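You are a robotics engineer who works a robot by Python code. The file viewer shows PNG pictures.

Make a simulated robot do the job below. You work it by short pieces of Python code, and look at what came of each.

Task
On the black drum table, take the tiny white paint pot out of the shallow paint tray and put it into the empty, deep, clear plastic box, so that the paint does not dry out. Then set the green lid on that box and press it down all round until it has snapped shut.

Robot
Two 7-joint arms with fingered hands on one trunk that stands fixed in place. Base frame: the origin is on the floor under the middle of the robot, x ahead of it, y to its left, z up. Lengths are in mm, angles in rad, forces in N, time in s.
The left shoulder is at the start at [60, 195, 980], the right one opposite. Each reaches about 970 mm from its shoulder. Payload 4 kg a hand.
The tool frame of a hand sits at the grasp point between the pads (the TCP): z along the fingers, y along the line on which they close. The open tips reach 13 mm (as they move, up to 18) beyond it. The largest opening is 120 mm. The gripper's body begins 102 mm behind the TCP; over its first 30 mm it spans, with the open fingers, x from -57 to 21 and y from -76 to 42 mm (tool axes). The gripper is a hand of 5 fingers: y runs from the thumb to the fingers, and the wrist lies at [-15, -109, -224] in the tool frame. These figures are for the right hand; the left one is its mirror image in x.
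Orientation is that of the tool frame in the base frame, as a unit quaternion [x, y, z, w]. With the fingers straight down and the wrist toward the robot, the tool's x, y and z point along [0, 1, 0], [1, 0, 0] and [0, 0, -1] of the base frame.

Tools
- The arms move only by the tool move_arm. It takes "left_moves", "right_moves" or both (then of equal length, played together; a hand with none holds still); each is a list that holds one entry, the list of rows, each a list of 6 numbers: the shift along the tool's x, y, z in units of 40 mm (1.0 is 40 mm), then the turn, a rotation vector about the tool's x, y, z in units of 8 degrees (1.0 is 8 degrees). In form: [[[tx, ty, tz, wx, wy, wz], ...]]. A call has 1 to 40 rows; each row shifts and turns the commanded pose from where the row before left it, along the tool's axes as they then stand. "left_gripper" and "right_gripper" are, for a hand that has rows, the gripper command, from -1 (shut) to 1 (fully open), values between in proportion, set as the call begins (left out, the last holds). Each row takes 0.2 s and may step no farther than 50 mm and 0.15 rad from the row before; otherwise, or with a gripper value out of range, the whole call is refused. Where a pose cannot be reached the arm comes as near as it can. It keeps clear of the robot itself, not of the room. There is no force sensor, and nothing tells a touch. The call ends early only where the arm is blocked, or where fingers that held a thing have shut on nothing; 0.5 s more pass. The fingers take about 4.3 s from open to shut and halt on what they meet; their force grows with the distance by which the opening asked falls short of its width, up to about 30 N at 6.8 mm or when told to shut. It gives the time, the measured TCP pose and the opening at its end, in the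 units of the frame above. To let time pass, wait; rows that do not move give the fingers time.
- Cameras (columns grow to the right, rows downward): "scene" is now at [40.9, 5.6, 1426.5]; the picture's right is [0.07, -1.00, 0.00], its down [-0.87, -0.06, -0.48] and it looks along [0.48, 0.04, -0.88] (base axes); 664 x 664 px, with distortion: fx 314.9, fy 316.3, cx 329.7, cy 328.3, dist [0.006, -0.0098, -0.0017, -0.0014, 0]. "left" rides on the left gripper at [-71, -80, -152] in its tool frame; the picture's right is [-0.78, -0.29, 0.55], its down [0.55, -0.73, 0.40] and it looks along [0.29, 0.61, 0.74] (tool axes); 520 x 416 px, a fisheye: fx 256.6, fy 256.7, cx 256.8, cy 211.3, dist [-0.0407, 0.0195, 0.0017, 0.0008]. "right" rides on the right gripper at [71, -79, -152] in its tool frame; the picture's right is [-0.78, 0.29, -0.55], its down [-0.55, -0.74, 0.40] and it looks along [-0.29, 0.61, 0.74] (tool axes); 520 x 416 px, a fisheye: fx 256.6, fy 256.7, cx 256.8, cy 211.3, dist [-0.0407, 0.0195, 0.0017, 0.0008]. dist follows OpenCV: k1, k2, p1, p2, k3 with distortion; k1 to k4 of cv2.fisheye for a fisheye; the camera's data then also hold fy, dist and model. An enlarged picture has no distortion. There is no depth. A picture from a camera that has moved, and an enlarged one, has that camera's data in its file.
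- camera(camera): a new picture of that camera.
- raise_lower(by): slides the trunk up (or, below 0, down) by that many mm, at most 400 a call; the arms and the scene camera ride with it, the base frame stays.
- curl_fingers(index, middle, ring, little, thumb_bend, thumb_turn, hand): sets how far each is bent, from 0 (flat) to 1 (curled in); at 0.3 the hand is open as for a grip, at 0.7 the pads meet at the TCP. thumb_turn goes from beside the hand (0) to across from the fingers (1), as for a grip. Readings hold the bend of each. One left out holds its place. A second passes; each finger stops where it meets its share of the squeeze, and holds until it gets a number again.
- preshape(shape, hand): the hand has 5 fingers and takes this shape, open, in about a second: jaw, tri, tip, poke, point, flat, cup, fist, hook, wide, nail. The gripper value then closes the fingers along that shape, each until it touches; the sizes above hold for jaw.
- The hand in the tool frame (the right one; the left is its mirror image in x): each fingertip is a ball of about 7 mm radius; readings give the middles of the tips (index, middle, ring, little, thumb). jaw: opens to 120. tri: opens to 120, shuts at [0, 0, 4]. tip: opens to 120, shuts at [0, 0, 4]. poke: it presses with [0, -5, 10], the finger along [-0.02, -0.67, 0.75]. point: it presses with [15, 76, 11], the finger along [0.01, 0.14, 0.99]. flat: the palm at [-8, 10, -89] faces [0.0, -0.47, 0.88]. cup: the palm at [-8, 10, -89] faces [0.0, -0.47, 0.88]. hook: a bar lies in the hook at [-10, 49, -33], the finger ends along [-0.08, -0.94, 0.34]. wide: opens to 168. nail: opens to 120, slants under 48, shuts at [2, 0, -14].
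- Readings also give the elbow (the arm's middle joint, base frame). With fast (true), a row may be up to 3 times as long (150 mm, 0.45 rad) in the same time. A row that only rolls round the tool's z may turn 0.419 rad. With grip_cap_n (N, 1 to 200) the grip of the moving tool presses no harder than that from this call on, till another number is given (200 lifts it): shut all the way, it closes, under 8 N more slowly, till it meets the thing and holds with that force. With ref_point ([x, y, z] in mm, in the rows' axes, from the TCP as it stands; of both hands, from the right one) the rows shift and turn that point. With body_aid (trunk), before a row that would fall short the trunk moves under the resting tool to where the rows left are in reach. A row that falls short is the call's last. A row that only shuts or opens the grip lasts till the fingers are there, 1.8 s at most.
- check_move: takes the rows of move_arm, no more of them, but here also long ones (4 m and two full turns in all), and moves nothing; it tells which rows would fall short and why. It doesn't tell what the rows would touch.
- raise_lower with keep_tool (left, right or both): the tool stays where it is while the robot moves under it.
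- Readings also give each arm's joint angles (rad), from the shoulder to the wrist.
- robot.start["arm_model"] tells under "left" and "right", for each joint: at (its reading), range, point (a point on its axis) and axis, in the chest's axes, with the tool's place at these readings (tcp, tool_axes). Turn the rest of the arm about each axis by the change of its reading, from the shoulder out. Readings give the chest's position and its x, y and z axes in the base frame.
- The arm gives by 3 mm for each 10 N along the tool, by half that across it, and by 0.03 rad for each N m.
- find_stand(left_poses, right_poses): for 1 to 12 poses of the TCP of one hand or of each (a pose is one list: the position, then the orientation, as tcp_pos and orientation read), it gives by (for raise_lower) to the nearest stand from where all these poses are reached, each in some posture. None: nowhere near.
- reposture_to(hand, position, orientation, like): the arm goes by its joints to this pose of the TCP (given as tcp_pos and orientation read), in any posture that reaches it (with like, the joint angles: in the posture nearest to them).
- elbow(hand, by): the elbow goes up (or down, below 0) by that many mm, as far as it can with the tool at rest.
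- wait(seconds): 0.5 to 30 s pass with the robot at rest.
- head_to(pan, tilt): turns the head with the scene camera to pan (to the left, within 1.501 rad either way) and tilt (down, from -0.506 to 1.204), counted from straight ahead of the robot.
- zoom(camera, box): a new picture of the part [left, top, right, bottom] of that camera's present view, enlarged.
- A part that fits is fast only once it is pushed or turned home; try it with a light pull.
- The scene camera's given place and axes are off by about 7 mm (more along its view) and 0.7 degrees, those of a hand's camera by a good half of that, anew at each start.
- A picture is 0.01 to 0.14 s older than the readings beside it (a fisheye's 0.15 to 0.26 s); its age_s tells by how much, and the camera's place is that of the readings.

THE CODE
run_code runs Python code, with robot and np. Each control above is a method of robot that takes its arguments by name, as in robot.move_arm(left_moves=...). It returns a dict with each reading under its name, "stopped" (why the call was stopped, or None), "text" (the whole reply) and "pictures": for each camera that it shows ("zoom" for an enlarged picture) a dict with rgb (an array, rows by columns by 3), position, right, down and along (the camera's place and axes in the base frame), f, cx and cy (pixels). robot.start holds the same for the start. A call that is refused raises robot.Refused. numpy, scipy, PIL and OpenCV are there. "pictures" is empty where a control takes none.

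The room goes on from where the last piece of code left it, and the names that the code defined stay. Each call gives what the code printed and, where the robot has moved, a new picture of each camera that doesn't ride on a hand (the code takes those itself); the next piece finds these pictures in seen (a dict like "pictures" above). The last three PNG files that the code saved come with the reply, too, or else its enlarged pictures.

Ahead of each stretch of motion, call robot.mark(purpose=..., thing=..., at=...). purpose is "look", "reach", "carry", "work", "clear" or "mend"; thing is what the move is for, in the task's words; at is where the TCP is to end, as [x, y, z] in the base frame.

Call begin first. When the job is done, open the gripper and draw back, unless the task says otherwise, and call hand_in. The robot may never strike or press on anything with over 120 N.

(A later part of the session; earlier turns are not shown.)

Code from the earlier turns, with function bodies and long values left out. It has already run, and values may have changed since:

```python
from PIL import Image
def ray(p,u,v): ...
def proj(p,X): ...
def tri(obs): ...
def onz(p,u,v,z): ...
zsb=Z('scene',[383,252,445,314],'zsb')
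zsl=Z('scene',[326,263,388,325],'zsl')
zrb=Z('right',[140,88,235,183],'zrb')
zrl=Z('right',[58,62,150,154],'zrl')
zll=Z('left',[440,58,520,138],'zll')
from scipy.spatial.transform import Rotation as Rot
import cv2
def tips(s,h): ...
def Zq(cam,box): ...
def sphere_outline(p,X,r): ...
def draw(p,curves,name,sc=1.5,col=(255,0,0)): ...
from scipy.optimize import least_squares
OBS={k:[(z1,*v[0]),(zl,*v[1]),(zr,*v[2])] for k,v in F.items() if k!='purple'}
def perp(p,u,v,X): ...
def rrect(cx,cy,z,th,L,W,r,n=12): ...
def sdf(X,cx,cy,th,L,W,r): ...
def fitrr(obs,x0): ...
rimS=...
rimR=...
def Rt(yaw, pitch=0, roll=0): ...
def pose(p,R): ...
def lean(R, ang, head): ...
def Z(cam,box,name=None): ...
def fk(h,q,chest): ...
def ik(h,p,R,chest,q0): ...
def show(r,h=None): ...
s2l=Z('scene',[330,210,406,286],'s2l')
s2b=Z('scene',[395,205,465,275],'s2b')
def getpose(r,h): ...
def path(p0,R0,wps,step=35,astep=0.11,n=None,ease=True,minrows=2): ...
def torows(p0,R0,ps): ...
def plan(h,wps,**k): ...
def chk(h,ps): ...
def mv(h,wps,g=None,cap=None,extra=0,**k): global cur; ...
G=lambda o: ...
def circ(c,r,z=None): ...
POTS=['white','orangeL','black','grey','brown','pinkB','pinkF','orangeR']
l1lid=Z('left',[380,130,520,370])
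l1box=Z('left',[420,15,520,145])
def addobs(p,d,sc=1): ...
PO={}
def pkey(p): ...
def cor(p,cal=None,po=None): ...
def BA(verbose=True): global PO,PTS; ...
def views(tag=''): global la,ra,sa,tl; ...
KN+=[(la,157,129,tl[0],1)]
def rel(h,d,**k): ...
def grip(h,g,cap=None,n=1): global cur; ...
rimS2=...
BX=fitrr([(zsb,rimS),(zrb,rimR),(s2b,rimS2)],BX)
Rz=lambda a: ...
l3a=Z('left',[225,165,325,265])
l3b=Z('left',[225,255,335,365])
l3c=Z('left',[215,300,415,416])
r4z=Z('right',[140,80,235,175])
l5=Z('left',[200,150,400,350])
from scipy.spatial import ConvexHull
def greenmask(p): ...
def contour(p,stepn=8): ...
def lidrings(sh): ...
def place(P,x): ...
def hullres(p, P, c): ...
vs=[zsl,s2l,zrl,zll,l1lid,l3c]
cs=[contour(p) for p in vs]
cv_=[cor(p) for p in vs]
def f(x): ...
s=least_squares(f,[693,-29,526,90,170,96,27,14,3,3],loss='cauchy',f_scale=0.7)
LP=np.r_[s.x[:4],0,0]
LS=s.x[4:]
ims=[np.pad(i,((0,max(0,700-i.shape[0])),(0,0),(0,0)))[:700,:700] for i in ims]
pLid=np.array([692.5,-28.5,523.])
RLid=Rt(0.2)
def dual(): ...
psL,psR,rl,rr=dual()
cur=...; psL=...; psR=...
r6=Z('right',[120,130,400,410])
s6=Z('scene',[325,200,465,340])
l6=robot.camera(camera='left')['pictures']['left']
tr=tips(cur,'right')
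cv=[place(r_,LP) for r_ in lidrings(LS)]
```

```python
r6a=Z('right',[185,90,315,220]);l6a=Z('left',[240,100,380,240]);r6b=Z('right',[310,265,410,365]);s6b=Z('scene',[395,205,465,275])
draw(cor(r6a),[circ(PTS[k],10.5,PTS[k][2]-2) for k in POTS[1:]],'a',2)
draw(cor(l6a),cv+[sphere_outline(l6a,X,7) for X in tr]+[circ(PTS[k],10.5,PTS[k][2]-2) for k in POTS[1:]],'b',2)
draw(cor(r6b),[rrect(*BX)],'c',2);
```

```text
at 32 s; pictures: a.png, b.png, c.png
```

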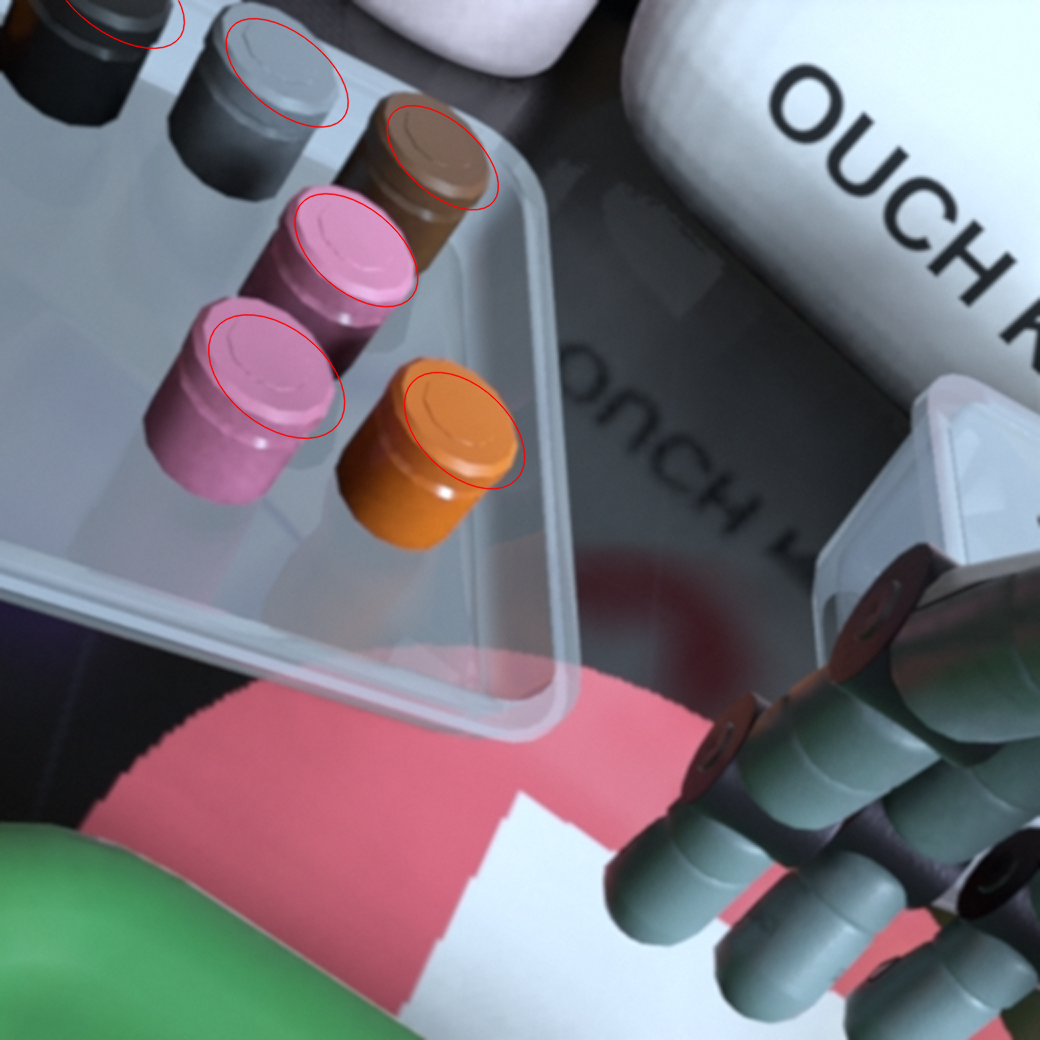

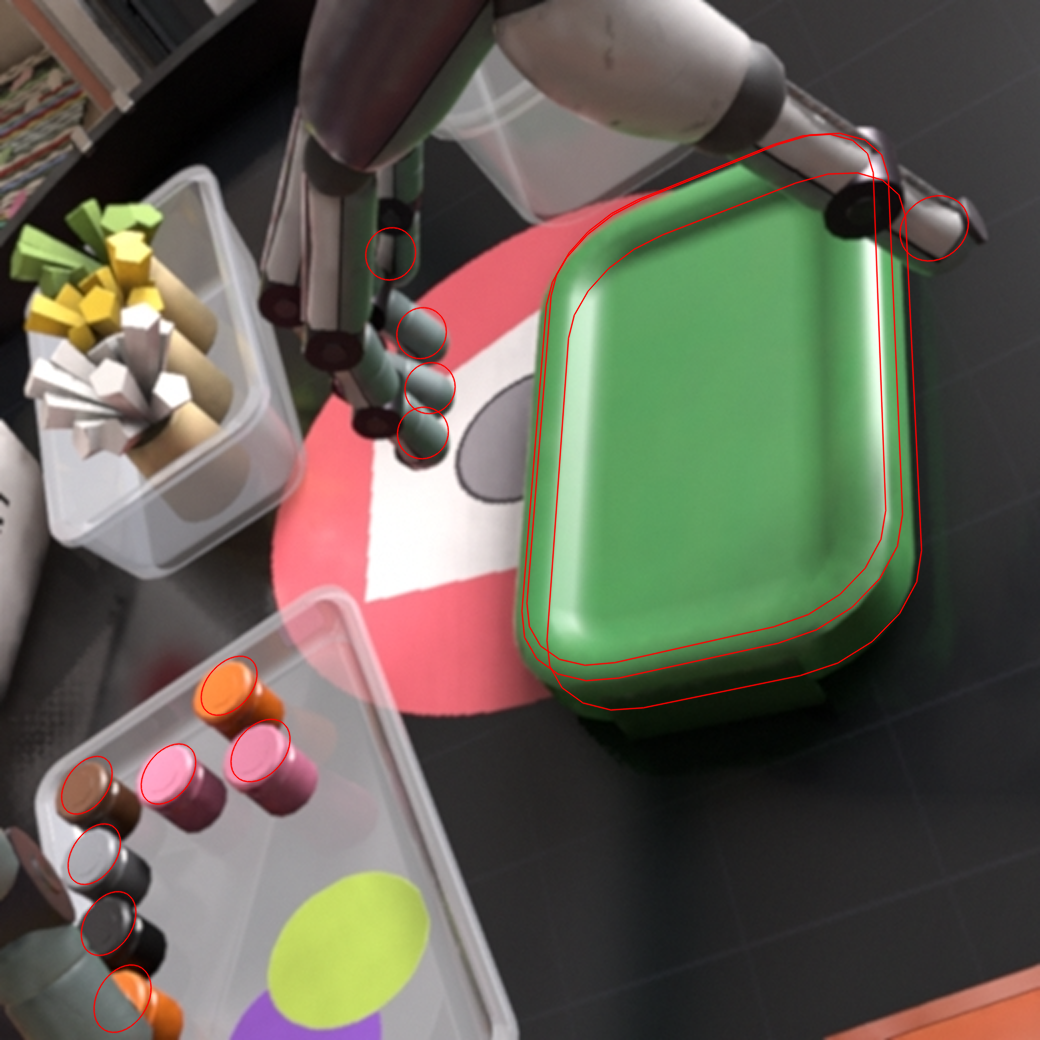

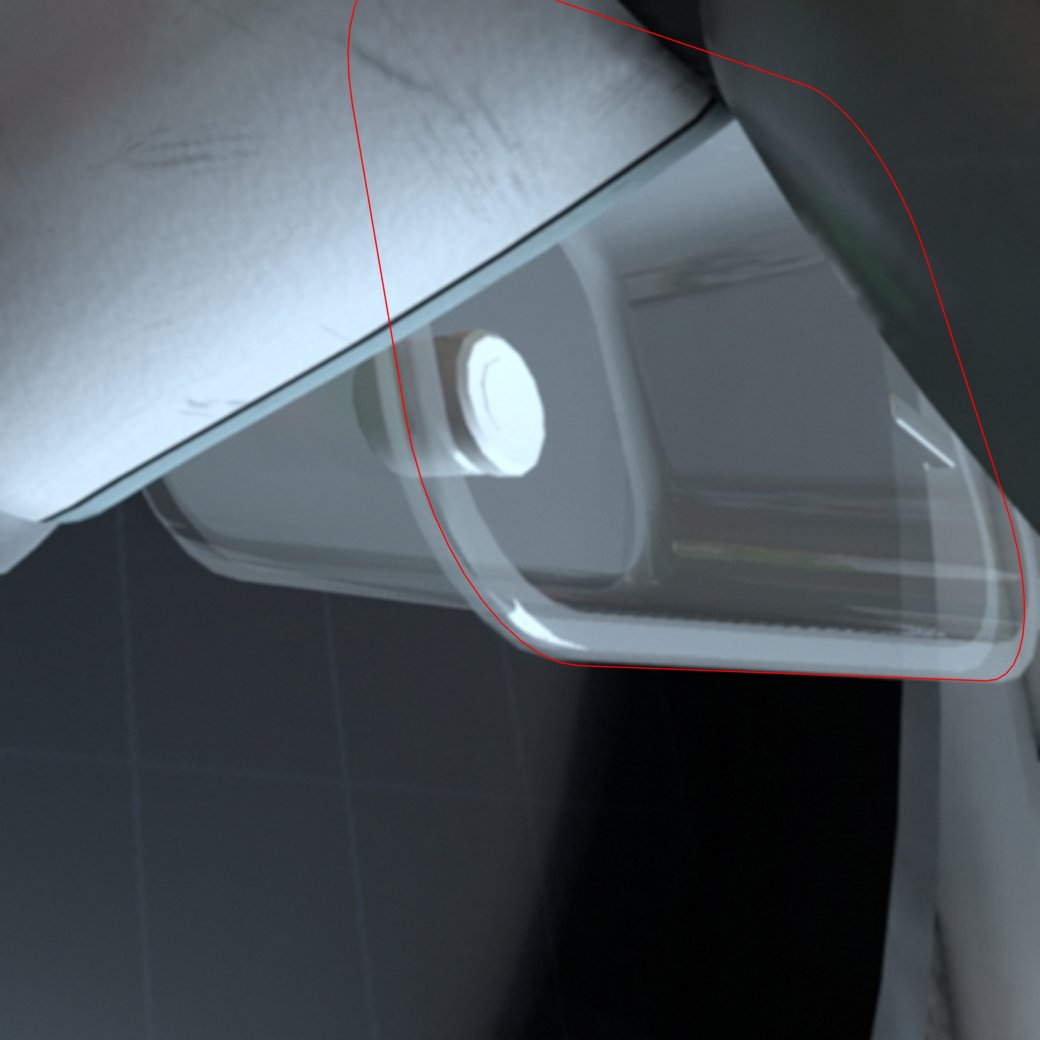

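```python
addobs(r6a,dict(grey=(278,53),brown=(436,139),pinkF=(266,354),orangeR=(459,410),pentA=(520,790)),2)
addobs(l6a,dict(orangeR=(219,689),pinkF=(254,753),brown=(81,789),grey=(88,857),black=(103,926),lime=(348,949),pentA=(366,602)),2)
OBS['potbox']=[(r6b,254,201),(s6,715/1.5,330/1.5)]
KN+=[(l6a,211,219,tr[0],1),(l6a,215,194,tr[1],1),(l6a,211,167,tr[2],1)]
BA()
def sc(pts,s): return (np.array(pts,float)+.5)/s-.5
RIM=[(zsb,sc(rimS,1)),(zrb,sc(rimR,1)),(s2b,sc(rimS2,1)),
(l3a,sc([(90,900),(180,535),(215,495),(270,460),(450,370),(620,285),(680,275),(740,283),(790,315),(840,375),(865,430),(880,490)],2)),
(l3b,sc([(135,100),(138,700),(146,820),(170,915),(235,1000),(310,1035),(550,1027),(740,1008),(820,975),(880,915),(925,830),(938,720)],2)),
(r6b,sc([(380,400),(400,490),(450,580),(520,650),(580,666),(800,675),(1000,683),(1030,668)],2)),
(l5,sc([(60,140),(150,75),(230,27),(280,38),(303,70),(313,120),(350,450),(387,760),(370,880),(320,980),(250,1030)],2)),
(l1box,sc([(463,600),(500,560),(560,515),(750,410),(900,335),(980,302),(1020,296),(452,820),(480,845),(560,843),(800,775),(1000,715)],2)),
(r4z,sc([(185,495),(215,410),(250,338),(285,313),(330,311),(420,342),(600,435),(820,550),(880,587),(920,630),(935,680),(920,810),(900,845),(855,861),(780,845),(500,725),(270,622),(205,560)],2))]
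def rimrings(sh):
    L,Wd,r,t=sh
    return [rrect(0,0,0,0,L-3,Wd-3,r-1.5,6),rrect(0,0,-1.5,0,L,Wd,r,6),rrect(0,0,-t,0,L,Wd,r,6)]
cv_=[cor(p) for p,c in RIM]
def f(x):
    P=place(np.vstack(rimrings(x[4:])),np.r_[x[:4],0,0])
    return np.concatenate([hullres(p,P,c) for p,(_,c) in zip(cv_,RIM)])
s=least_squares(f,[744,-220,562,107,162,91,25,4],loss='soft_l1',f_scale=0.7);print('box',s.x,np.median(abs(s.fun)))
BP=np.r_[s.x[:4],0,0];BS=s.x[4:]
P=place(np.vstack(rimrings(BS)),BP)
for p,(_,c) in zip(cv_,RIM): print(hullres(p,P,c).round(1))
vs=[zsl,s2l,zrl,zll,l1lid,l3c,r6,l6a];cs=[contour(p) for p in vs];cv_=[cor(p) for p in vs]
def f(x):
    P=place(np.vstack(lidrings(x[4:])),np.r_[x[:4],0,0])
    return np.concatenate([hullres(p,P,c) for p,c in zip(cv_,cs)]+[(x[8:]-[3,3])*0.5])
s=least_squares(f,np.r_[LP[:4],LS],loss='cauchy',f_scale=0.7);print('lid',s.x,np.median(abs(s.fun)))
LP=np.r_[s.x[:4],0,0];LS=s.x[4:]
print(chk('right',[(pLid,RLid),(pLid+[0,0,90],RLid),([744,-220,610],Rt(17)),([744,-220,555],Rt(17))]))
```

```text
{'scene': array([-4.7 , -3.76,  0.03,  0.39, -0.42, -0.57]), 'left': array([ 2.69,  0.12, -6.82, -0.03, -0.14, -0.16]), 'right': array([-3.11,  2.1 ,  6.36,  0.16, -0.05,  0.38])} 53.764132254385686
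white [849.25  79.12 526.27] [1.01 0.44 1.01] [0.2, 0.5, 0.4, 0.1, 0.5, 0.5, 0.2, 0.6, 0.1, 0.3]
orangeL [860.93 127.59 526.21] [1.07 0.48 1.04] [0.2, 0.1, 0.3, 0.0, 0.3, 0.1, 0.1]
black [871.97 101.98 526.27] [1.01 0.46 0.99] [0.3, 0.3, 0.1, 0.3, 0.1, 0.2, 0.1, 0.4]
grey [883.75  76.79 526.25] [1.04 0.46 0.99] [0.2, 0.6, 0.0, 0.5, 0.3, 0.1, 0.2, 0.2, 0.2]
brown [893.26  50.36 526.27] [1.04 0.45 0.98] [0.1, 0.7, 0.5, 0.2, 0.1, 0.2, 0.1, 0.3, 0.2, 0.2, 0.1, 0.3]
pinkB [859.35  52.79 526.16] [1.01 0.44 1.  ] [0.5, 0.2, 0.2, 0.1, 0.4, 0.1, 0.1, 0.3, 0.1, 0.0]
pinkF [824.88  51.5  526.16] [0.93 0.43 0.96] [0.1, 0.2, 0.4, 0.2, 0.3, 0.1, 0.1, 0.0, 0.1, 0.3, 0.3, 0.3]
orangeR [841.43  24.92 526.16] [0.96 0.44 0.96] [0.3, 0.3, 1.0, 0.3, 0.0, 0.1, 0.4, 0.2, 0.3, 0.2, 0.8]
lime [797.36 108.23 504.8 ] [0.97 0.47 1.05] [0.4, 0.5, 0.3, 0.5, 0.5]
pentA [810.02 -15.57 500.41] [0.98 0.49 1.04] [0.2, 0.9, 0.6, 0.2, 0.2, 0.2]
pentB [813.48 -88.3  502.18] [1.3  0.59 1.32] [0.3, 0.4, 0.5, 0.2, 0.2]
pentC [ 743.83 -120.94  500.55] [1.15 0.55 1.35] [0.1, 0.2, 0.2, 0.6, 0.2]
potbox [ 733.81 -215.37  527.42] [1.73 1.96 1.98] [0.0, 0.1]
[0.5, 0.9, 0.3, 0.7, 0.5, 0.2, 1.3, 1.9, 1.5, 1.8, 1.4, 1.1, 1.8, 2.3, 2.7, 1.8, 0.8, 0.8, 0.7]
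[array([-0.15, -0.09,  0.46, -0.03, -0.04, -0.01]), array([ 0.33, -0.36, -0.2 ,  0.03,  0.03,  0.  ]), array([ 0.04,  0.1 , -0.19, -0.01, -0.  , -0.  ]), array([ 0.25, -0.69,  0.15,  0.04,  0.01,  0.  ]), array([-0.64,  1.71, -0.29, -0.07, -0.02,  0.01]), array([ 0.13,  0.18,  0.17, -0.02,  0.02, -0.  ]), array([ 0.13, -0.05, -0.13,  0.01,  0.01,  0.03]), array([ 0.06,  0.12,  0.12, -0.02,  0.01, -0.01]), array([ 0.7 ,  0.16,  0.22, -0.  ,  0.04,  0.02]), array([-0.04, -0.18,  0.02,  0.02,  0.  , -0.02]), array([ 0.03,  0.12, -0.01, -0.01, -0.  ,  0.03]), array([-0.09,  0.09,  0.01, -0.02, -0.01, -0.  ]), array([-0.  ,  0.05,  0.02, -0.01, -0.  , -0.  ]), array([ 0.03, -0.12, -0.04,  0.02,  0.01, -0.  ])]
box [ 745.46 -220.11  560.87  107.11  162.12   91.22   25.8     3.99] 0.3914486671253117
[ 0.   0.3 -0.2 -0.3 -0.3 -0.1  0.5  0.4 -0.6  0.1  0.3 -0.7  0.2  0.6
 -0.1 -0.9]
[ 0.  -0.7 -1.3 -0.3 -0.4 -0.4 -0.1  0.4  1.1  1.1  1.2  0.2 -0.5 -0.9]
[-0.1  0.1  0.4  0.4  0.3  0.1 -0.6 -0.3 -0.4 -0.2  0.4 -0.2  0.3  0.7
  0.4 -0.5]
[ 0.2  0.   0.4  0.2 -0.   0.2  0.1 -0.1 -0.6 -0.8 -0.5 -0.4]
[ 0.2  0.4  0.2  0.4  0.1 -0.   0.1 -0.2 -0.5 -0.9 -0.9 -1.3]
[1.1 1.3 0.6 0.3 0.5 0.3 0.1 0.6]
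[-2.  -1.6 -0.9 -1.  -0.5  0.  -0.3  0.1 -0.2  0.1  0.1]
[ 0.8 -0.1  0.2 -0.  -0.3  0.4  0.5 -0.3 -1.  -1.1 -1.6 -1.4]
[ 1.7  1.6  1.3  1.1  0.5  0.2  0.1 -0.4 -0.9 -0.7 -0.7  0.1  0.3 -0.
  0.7  1.5  1.7  1.3]
lid [693.83 -29.6  528.59  90.21 168.26  96.45  28.58  18.36   2.9    2.94] 0.29659134193430253
every row is in reach
right fingertips at the last pose, as now bent (base frame): [[805.0, -195.0, 549.0], [810.0, -212.0, 549.0], [816.0, -228.0, 554.0], [822.0, -242.0, 572.0], [679.0, -240.0, 552.0]]
at 32 s; pictures: scene
```

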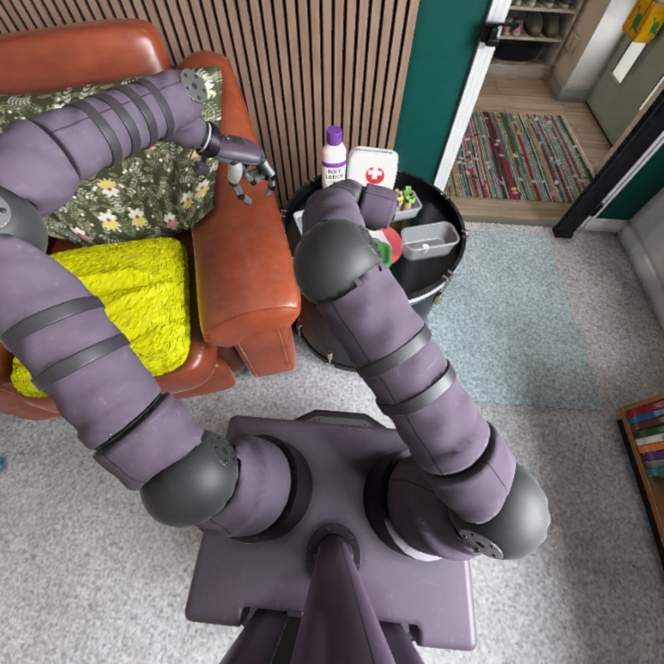

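```python
pLid=np.array([693.8,-28.0,521.]);RLid=Rt(0.2)
robot.mark(purpose="reach",thing="green lid",at=[float(v) for v in pLid])
mv('right',[(pLid,RLid)],g=G(110),step=14)
if cur['stopped'] is None: grip('right',-1,cap=14)
r7=Z('right',[110,110,370,370]);l7=Z('left',[285,95,395,205])
tr=tips(cur,'right');print(tr)
cv=[place(r_,LP) for r_ in lidrings(LS)]
draw(cor(r7),cv,'a',2);draw(cor(l7),cv+[sphere_outline(l7,X,7) for X in tr],'b',2);
```

```text
5 rows
t 33.9 stopped None chest [1.7, 0.3, 779.3]
{'right_tcp_pos': [692.8, -29.9, 521.5], 'right_orientation': [0.707, 0.708, -0.001, 0.0], 'right_opening': 108.3, 'right_shape': 'jaw', 'right_bend': [0.33, 0.33, 0.33, 0.34, 0.35, 0.97], 'right_fingertips': [[6.6, 61.7, 5.3], [-11.6, 63.2, 4.0], [-26.7, 63.0, 0.9], [-43.7, 64.9, -15.6], [0.1, -62.7, 2.6]], 'right_joint angles': [-0.925, 1.286, -0.946, 1.461, 0.927, 0.302, -0.246], 'right_elbow': [290.9, 22.3, 945.2], "right joints allow a turn about the tool's z of": [1.92, -2.094]}
t 35.2 stopped None chest [1.7, 0.3, 779.3]
{'right_tcp_pos': [692.7, -30.1, 521.2], 'right_orientation': [0.707, 0.708, -0.001, 0.0], 'right_opening': 95.4, 'right_shape': 'jaw', 'right_bend': [0.38, 0.38, 0.38, 0.42, 0.39, 0.98], 'right_fingertips': [[5.3, 55.6, 5.2], [-11.2, 54.5, 5.1], [-27.8, 55.7, 0.2], [-42.1, 53.2, -15.3], [1.0, -51.8, 4.3]], 'right_joint angles': [-0.925, 1.286, -0.944, 1.461, 0.927, 0.3, -0.248], 'right_elbow': [290.9, 22.3, 945.2], "right joints allow a turn about the tool's z of": [1.92, -2.094]}
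[[748.29 -24.73 515.91]
 [747.21 -41.23 516.04]
 [748.44 -57.82 520.96]
 [745.98 -72.1  536.48]
 [640.89 -29.18 516.97]]
at 35 s; pictures: scene, a.png, b.png
```

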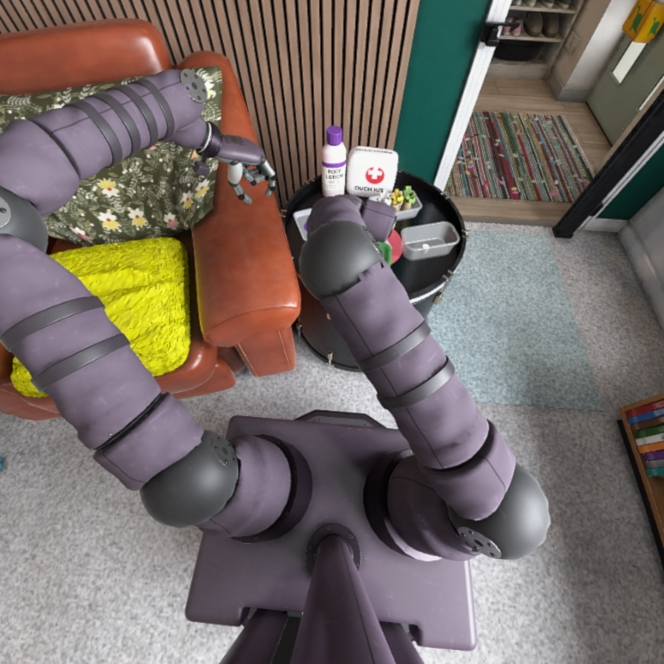

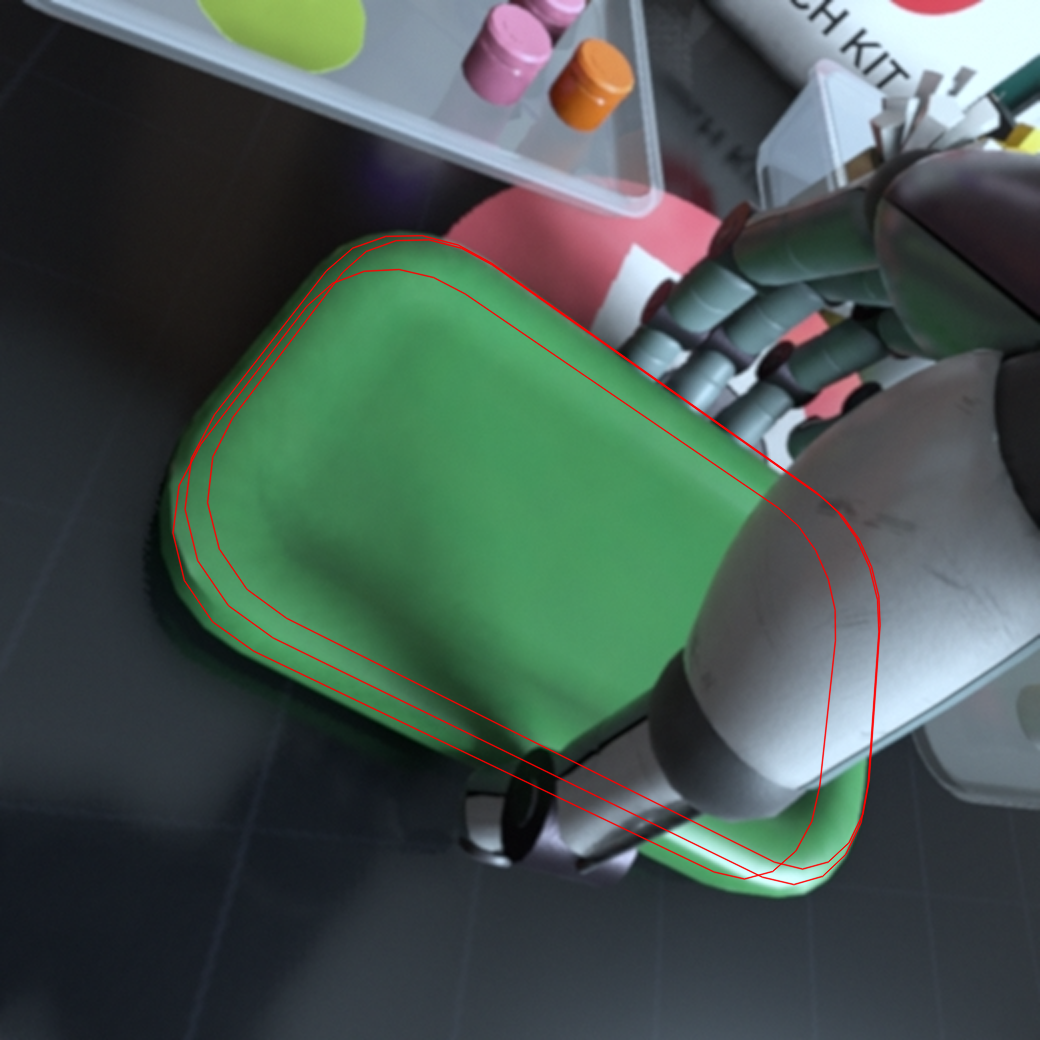

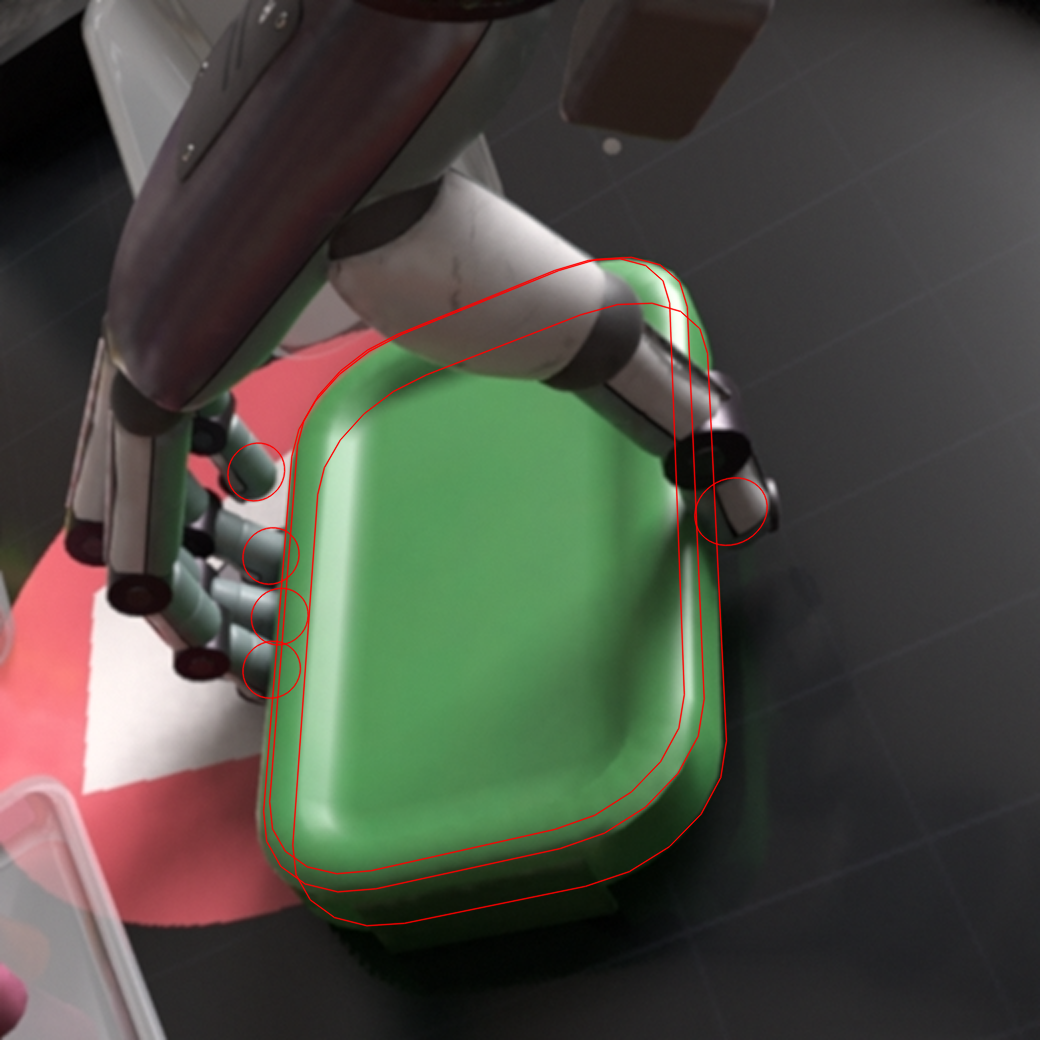

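```python
pG,RG=getpose(cur,'right')
dth=BP[3]-LP[3]
pOn=np.r_[BP[:2],0]+Rz(dth)@np.r_[pG[:2]-LP[:2],0];ROn=Rz(dth)@RG
print(pOn,dth)
robot.mark(purpose="carry",thing="green lid",at=[float(pOn[0]),float(pOn[1]),562])
mv('right',[(pG+[0,0,30],RG,12),(pG+[3,-8,75],RG,22),([720,-125,615],Rz(dth/2)@RG),(pOn+[0,0,592],ROn)],step=25)
def lidviews():
    global rv,lv,sv,LPn
    p0,R0=getpose(cur,'right')
    rv=Z('right',[110,110,370,370]);lv=Z('left',[280,50,370,140]);sv=Z('scene',[390,185,480,275])
    cv=[(place(r_,LP)-pG)@RG@R0.T+p0 for r_ in lidrings(LS)]
    for p,n,s in((rv,'a',2),(lv,'b',2),(sv,'c',1.5)):
        draw(cor(p),cv[1:]+[place(rimrings(BS)[2],BP)],n,s)
lidviews()
```

```text
[ 744.53 -220.91    0.  ] 16.89988250076307
15 rows
t 38.7 stopped None chest [1.8, 0.9, 781.3]
{'right_tcp_pos': [744.2, -220.2, 591.8], 'right_orientation': [0.593, 0.805, 0.001, 0.0], 'right_opening': 95.0, 'right_shape': 'jaw', 'right_bend': [0.38, 0.38, 0.39, 0.42, 0.39, 0.99], 'right_fingertips': [[5.0, 54.0, 5.2], [-11.2, 54.5, 5.1], [-27.3, 54.7, 0.2], [-41.7, 51.5, -15.6], [0.4, -52.7, 4.1]], 'right_joint angles': [-0.414, 0.941, -0.728, 1.271, 0.827, 0.545, -0.904], 'right_elbow': [345.3, -166.5, 989.8], "right joints allow a turn about the tool's z of": [2.094, -1.222]}
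at 39 s; pictures: scene, a.png, b.png, c.png
```

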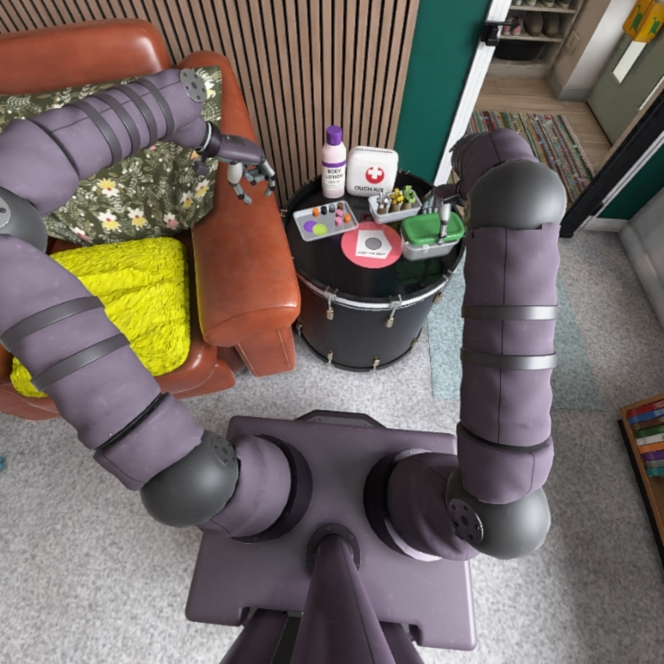

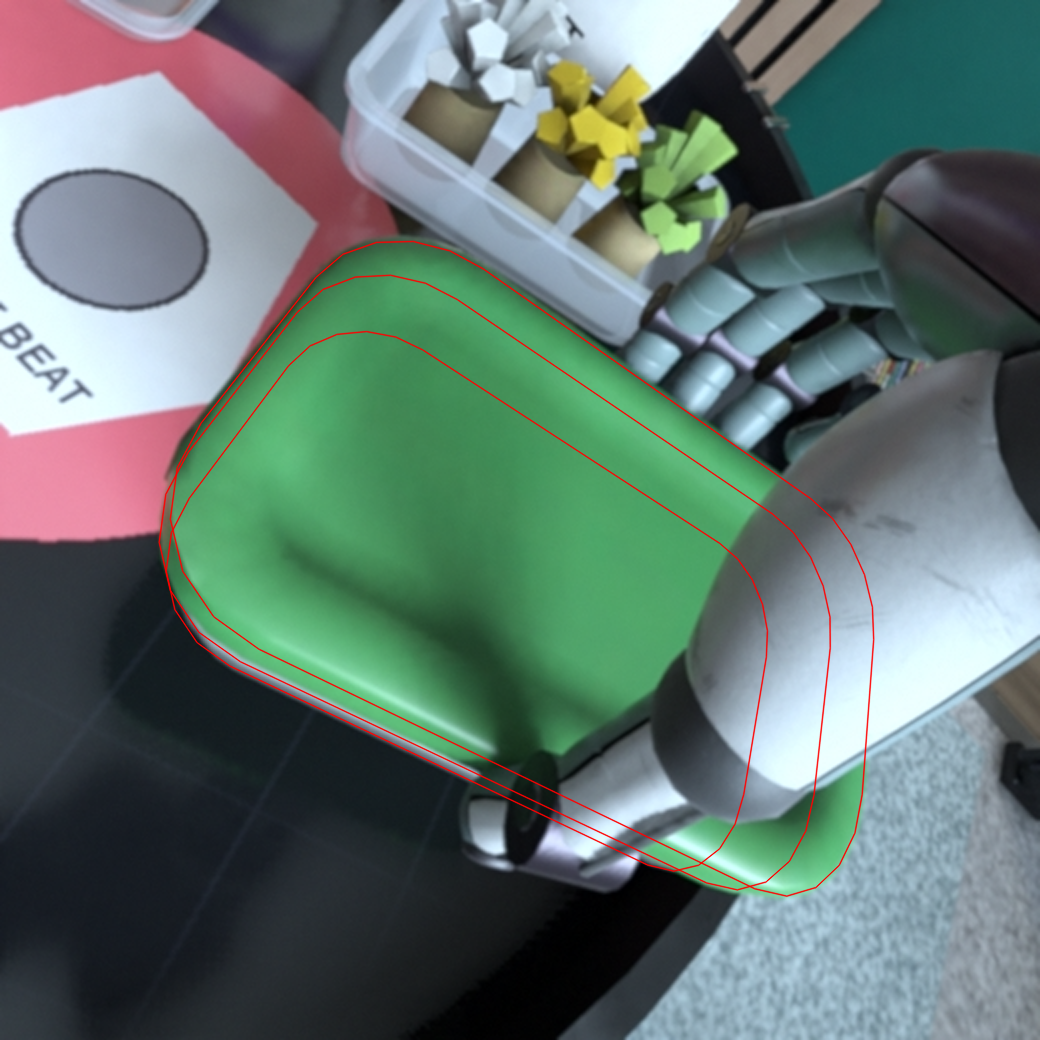

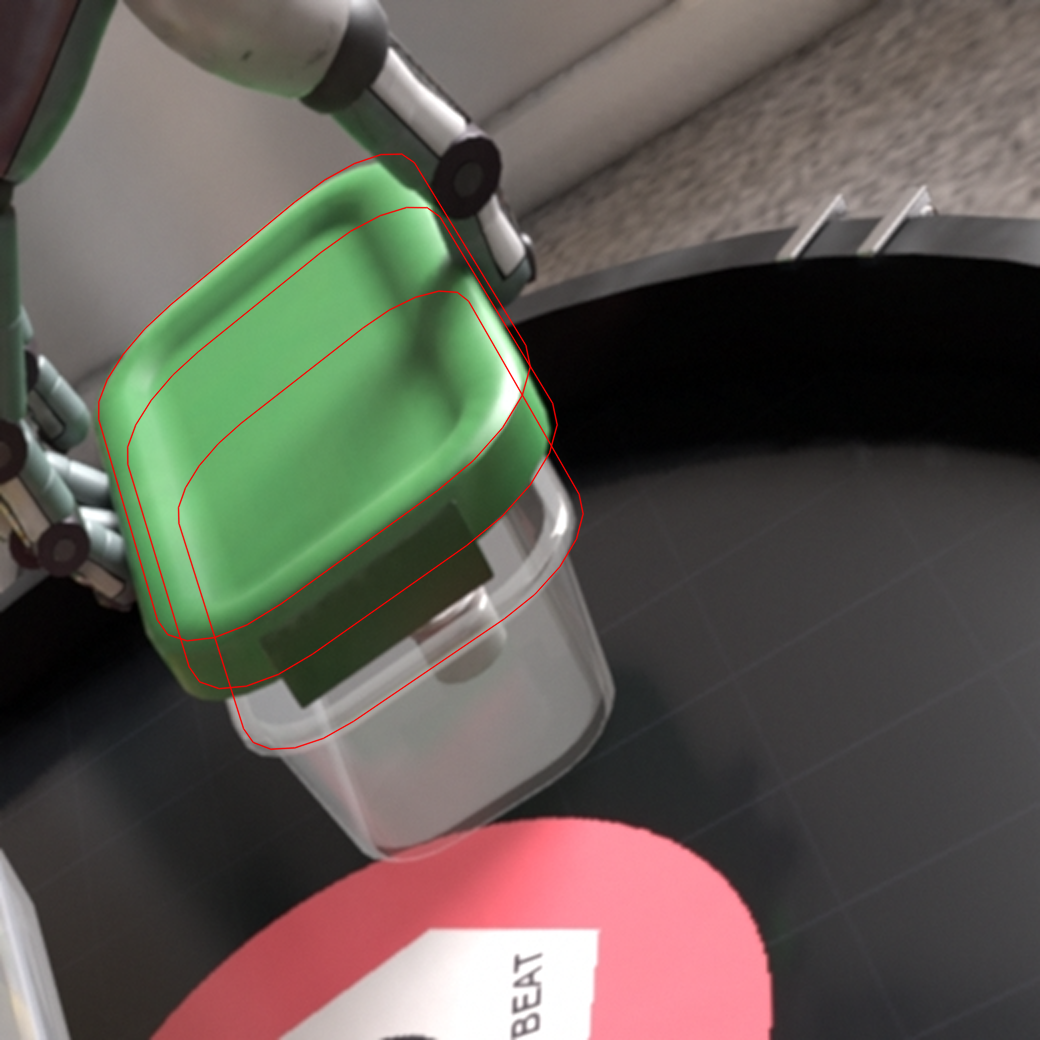

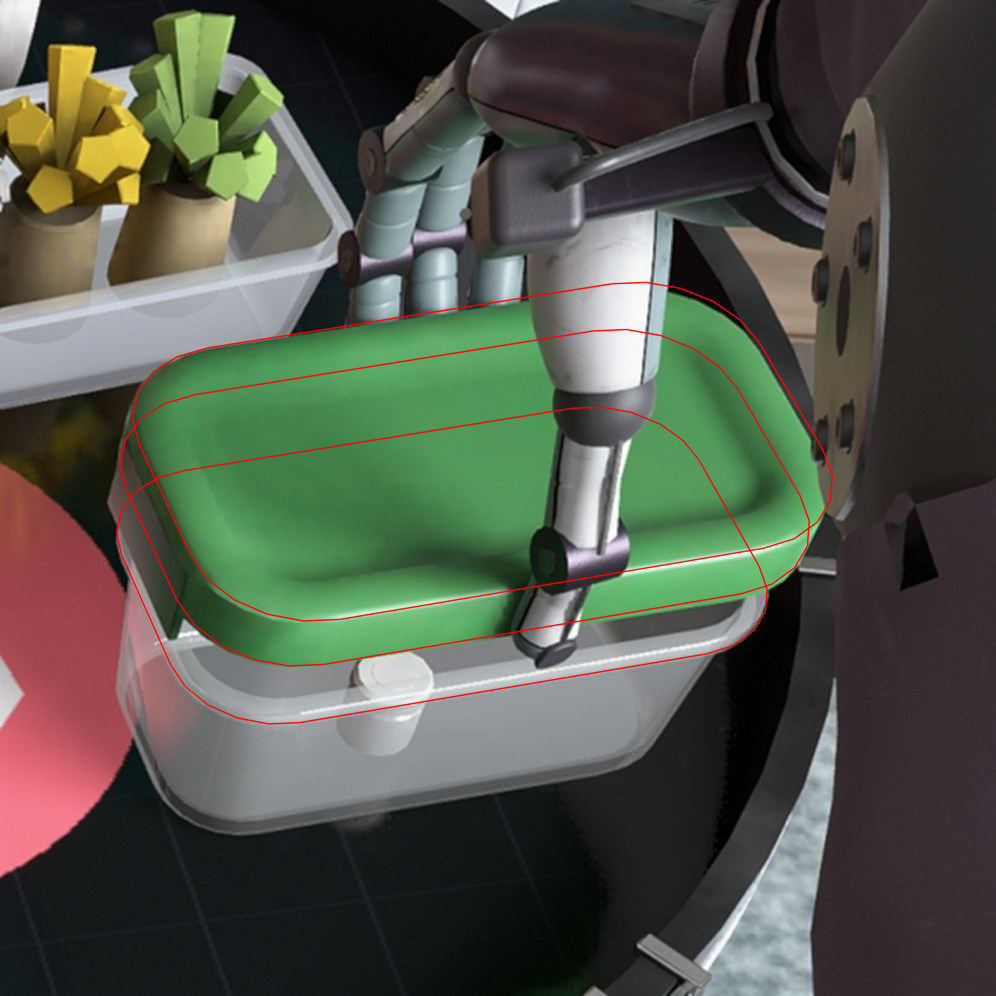

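```python
def shifted(p,x):
    return cor(p,None,{pkey(p):PO.get(pkey(p),0)+np.array(x)})
PB=place(np.vstack(rimrings(BS)),BP)
def fitlid(views_,x0,show_=True):
    # views_: (picture, lid outline, rim outline, known points)
    def f(x):
        P=place(np.vstack(lidrings(LS)),x[:6]);r=[]
        for i,(p,c,cb,kp) in enumerate(views_):
            o=x[6+6*i:12+6*i];q=shifted(p,o)
            r+=[hullres(q,P,c),o/np.array([1,1,1,.1,.1,.1])*.4]
            if cb is not None: r+=[hullres(q,PB,cb)]*4
            for k,uv in kp.items(): r+=[perp(q,*uv,PTS[k])[0]]*3
        return np.concatenate(r)
    s=least_squares(f,np.r_[x0,np.zeros(6*len(views_))],loss='cauchy',f_scale=0.7)
    x=s.x;print('lid',x[:6],'rel box (long,across,z)',Rz(-BP[3])@(x[:3]-BP[:3]),'dyaw',x[3]-BP[3],'med',np.median(abs(s.fun)));print(x[6:].reshape(-1,6))
    if show_:
        for i,(p,c,cb,kp) in enumerate(views_):
            q=shifted(p,x[6+6*i:12+6*i]);draw(q,[place(r_,x[:6]) for r_ in lidrings(LS)[1:]]+[place(rimrings(BS)[2],BP)],'abc'[i],1040/p['rgb'].shape[1])
    return x[:6]
def near(p,c,x0,tol=3):
    return c[abs(hullres(cor(p),place(np.vstack(lidrings(LS)),x0),c))<tol]
x0=np.array([745.2,-219.4,599.2,107.1,0,0])
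V=[(lv,near(lv,contour(lv),x0,4),sc([(226,700),(238,738),(252,752),(275,756),(330,742),(430,678),(540,603),(570,562),(578,520),(572,495),(552,462)],2),{}),
(sv,near(sv,contour(sv),x0),sc([(215,714),(270,725),(400,706),(600,671),(725,649),(755,630),(768,600)],1.5),{'pentC':sc([24,694],1.5)}),
(rv,near(rv,contour(rv),x0),None,{'pentA':sc([160,72],2),'pentB':sc([317,225],2)})]
xl=fitlid(V,x0);fitlid(V[:2],x0,False)
```

```text
lid [ 745.16 -219.58  599.28  107.12   -0.31   -0.85] rel box (long,across,z) [ 0.59  0.13 38.42] dyaw 0.0031634798601345437 med 0.2679458580715178
[[ 1.93 -1.67  1.81  0.14 -0.03 -0.1 ]
 [ 0.31 -0.74 -1.64  0.01 -0.06  0.11]
 [ 0.    0.73  0.12  0.1  -0.11  0.25]]
lid [ 745.32 -219.96  598.92  107.1    -0.31   -1.02] rel box (long,across,z) [ 0.18  0.09 38.06] dyaw -0.019171113940842588 med 0.2591281864040676
[[ 1.65 -2.82  2.09  0.04  0.01 -0.06]
 [ 0.73 -1.02 -0.77  0.02 -0.08  0.15]]
at 39 s; pictures: a.png, b.png, c.png
```

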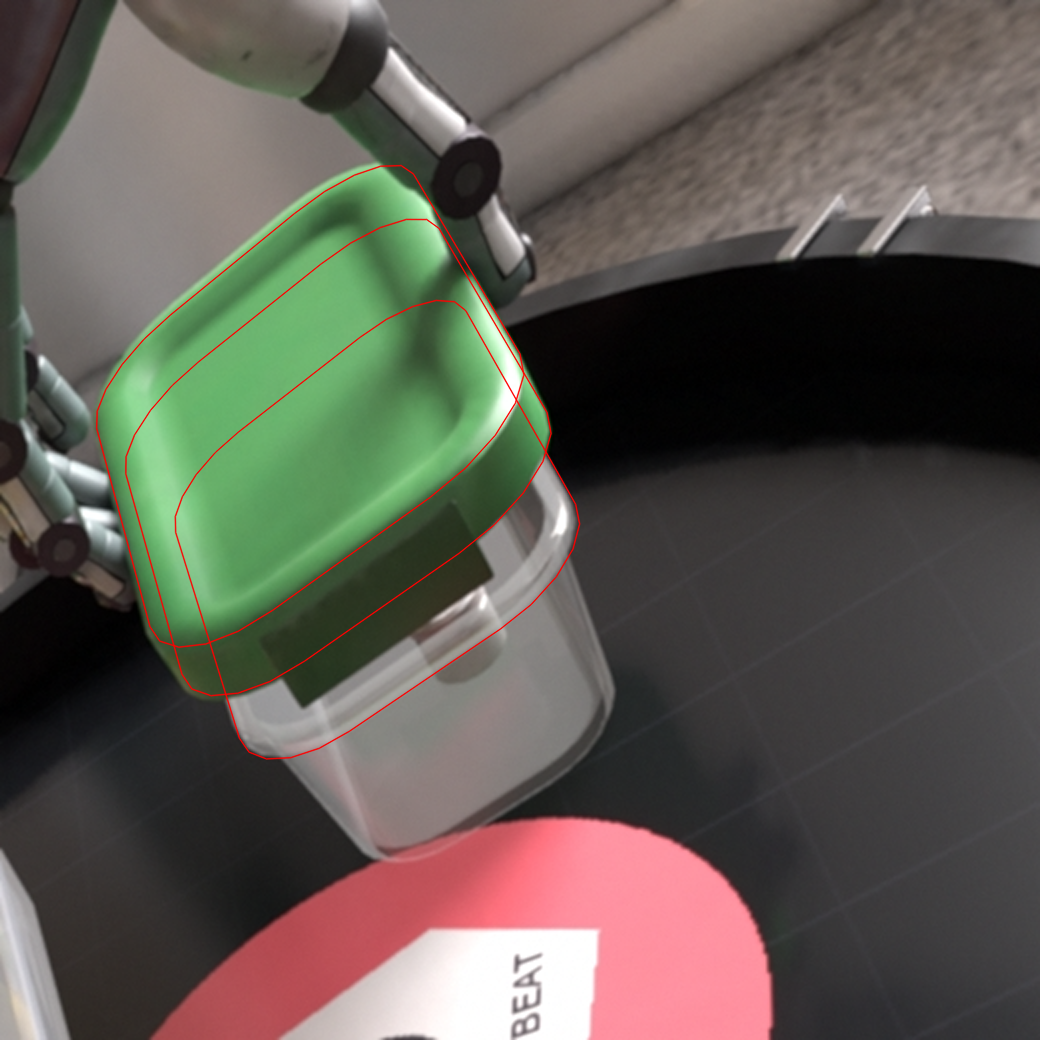

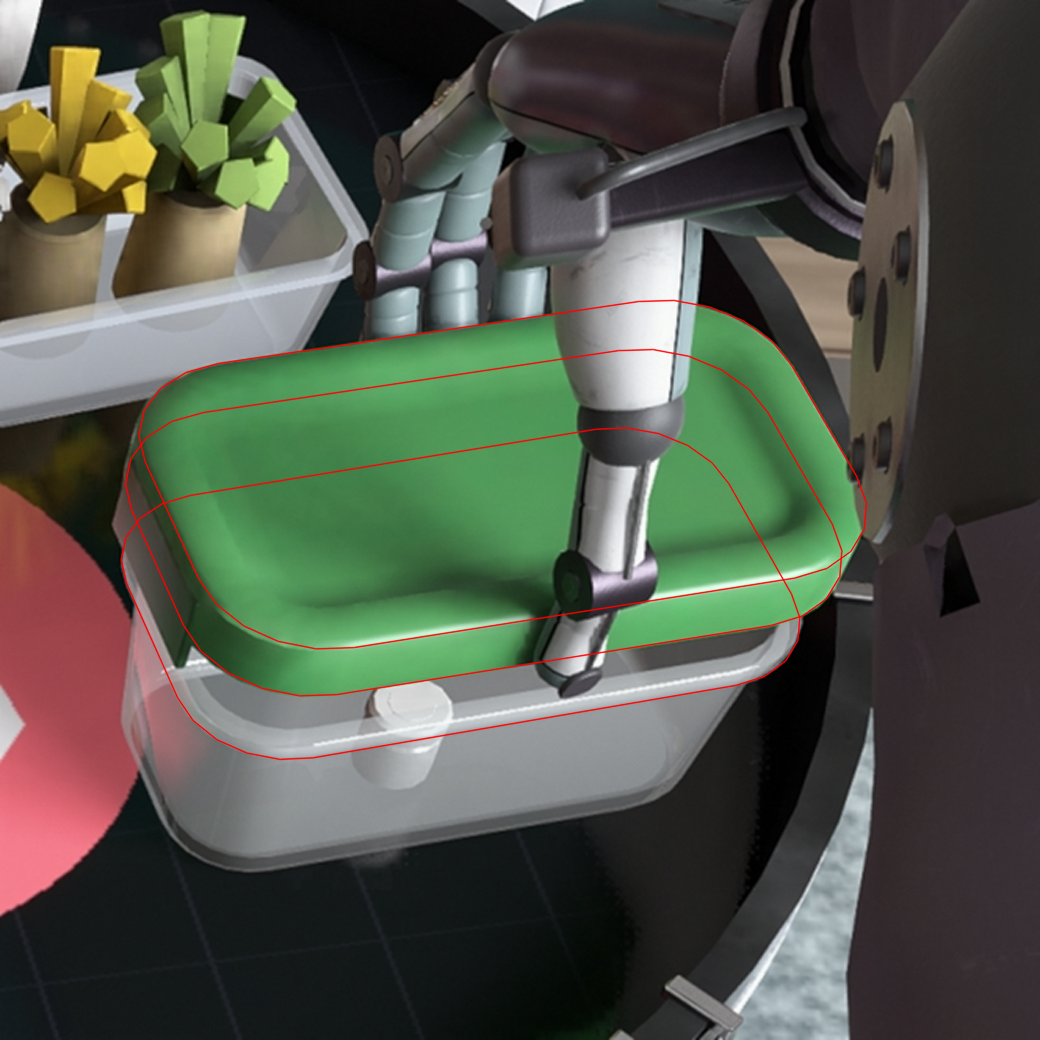

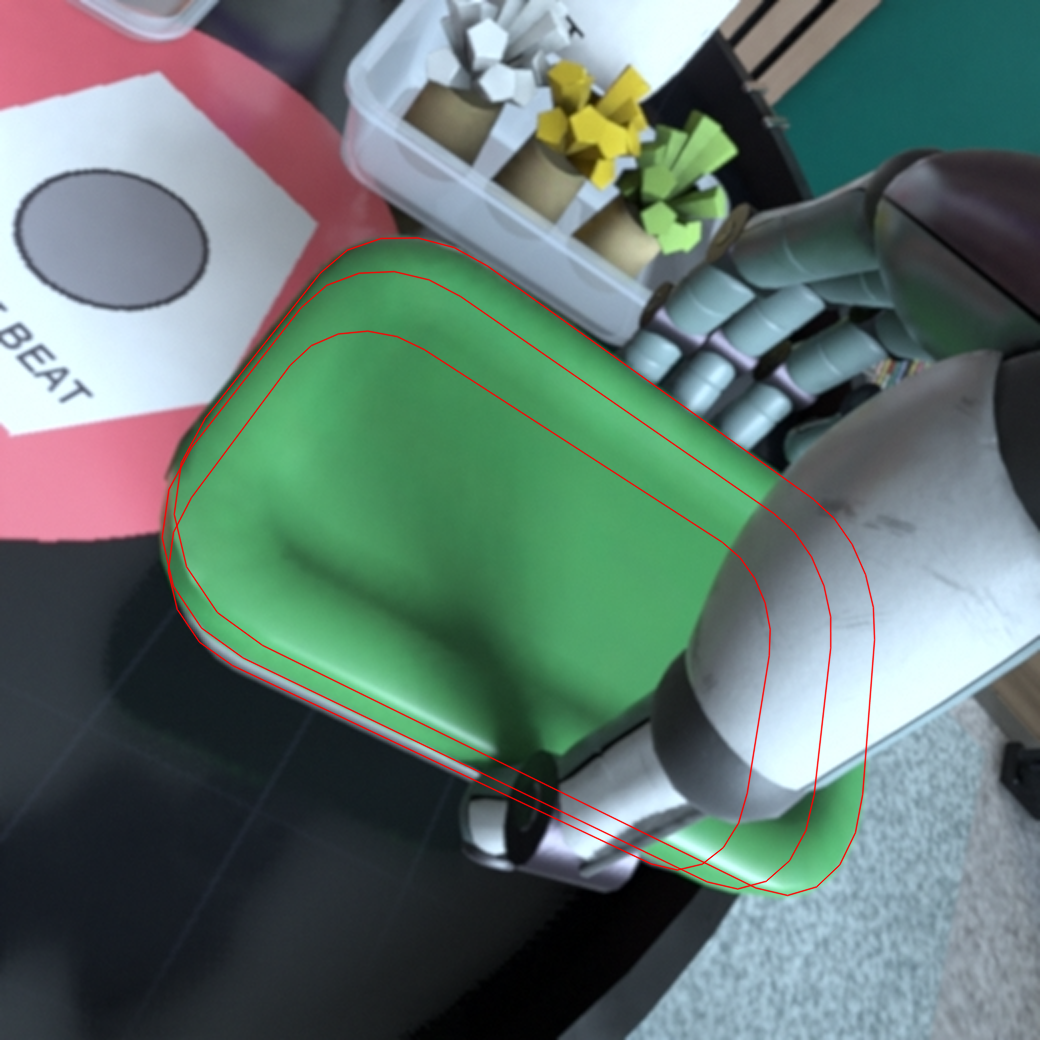

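```python
p0,R0=getpose(cur,'right')
Rc=Rot.from_rotvec(Rz(BP[3])@np.array([0.25,0.8,0]),degrees=True).as_matrix()
d=np.array([0.2,-0.35,-28.])
robot.mark(purpose="carry",thing="green lid",at=[float(v) for v in p0+d])
mv('right',[(p0+[d[0],d[1],-8],Rc@R0),(p0+d,Rc@R0)],step=5)
lidviews()
```

```text
8 rows
t 40.6 stopped None chest [1.5, 1.0, 781.6]
{'right_tcp_pos': [744.8, -220.5, 566.3], 'right_orientation': [0.593, 0.805, -0.005, 0.005], 'right_opening': 94.2, 'right_shape': 'jaw', 'right_bend': [0.38, 0.38, 0.39, 0.42, 0.39, 0.99], 'right_fingertips': [[5.0, 54.0, 5.2], [-11.2, 54.5, 5.1], [-27.3, 54.7, 0.2], [-41.7, 51.5, -15.6], [0.4, -52.7, 4.1]], 'right_joint angles': [-0.394, 0.984, -0.723, 1.262, 0.873, 0.515, -0.949], 'right_elbow': [355.1, -165.7, 974.8], "right joints allow a turn about the tool's z of": [2.094, -1.222]}
at 41 s; pictures: scene, a.png, b.png, c.png
```

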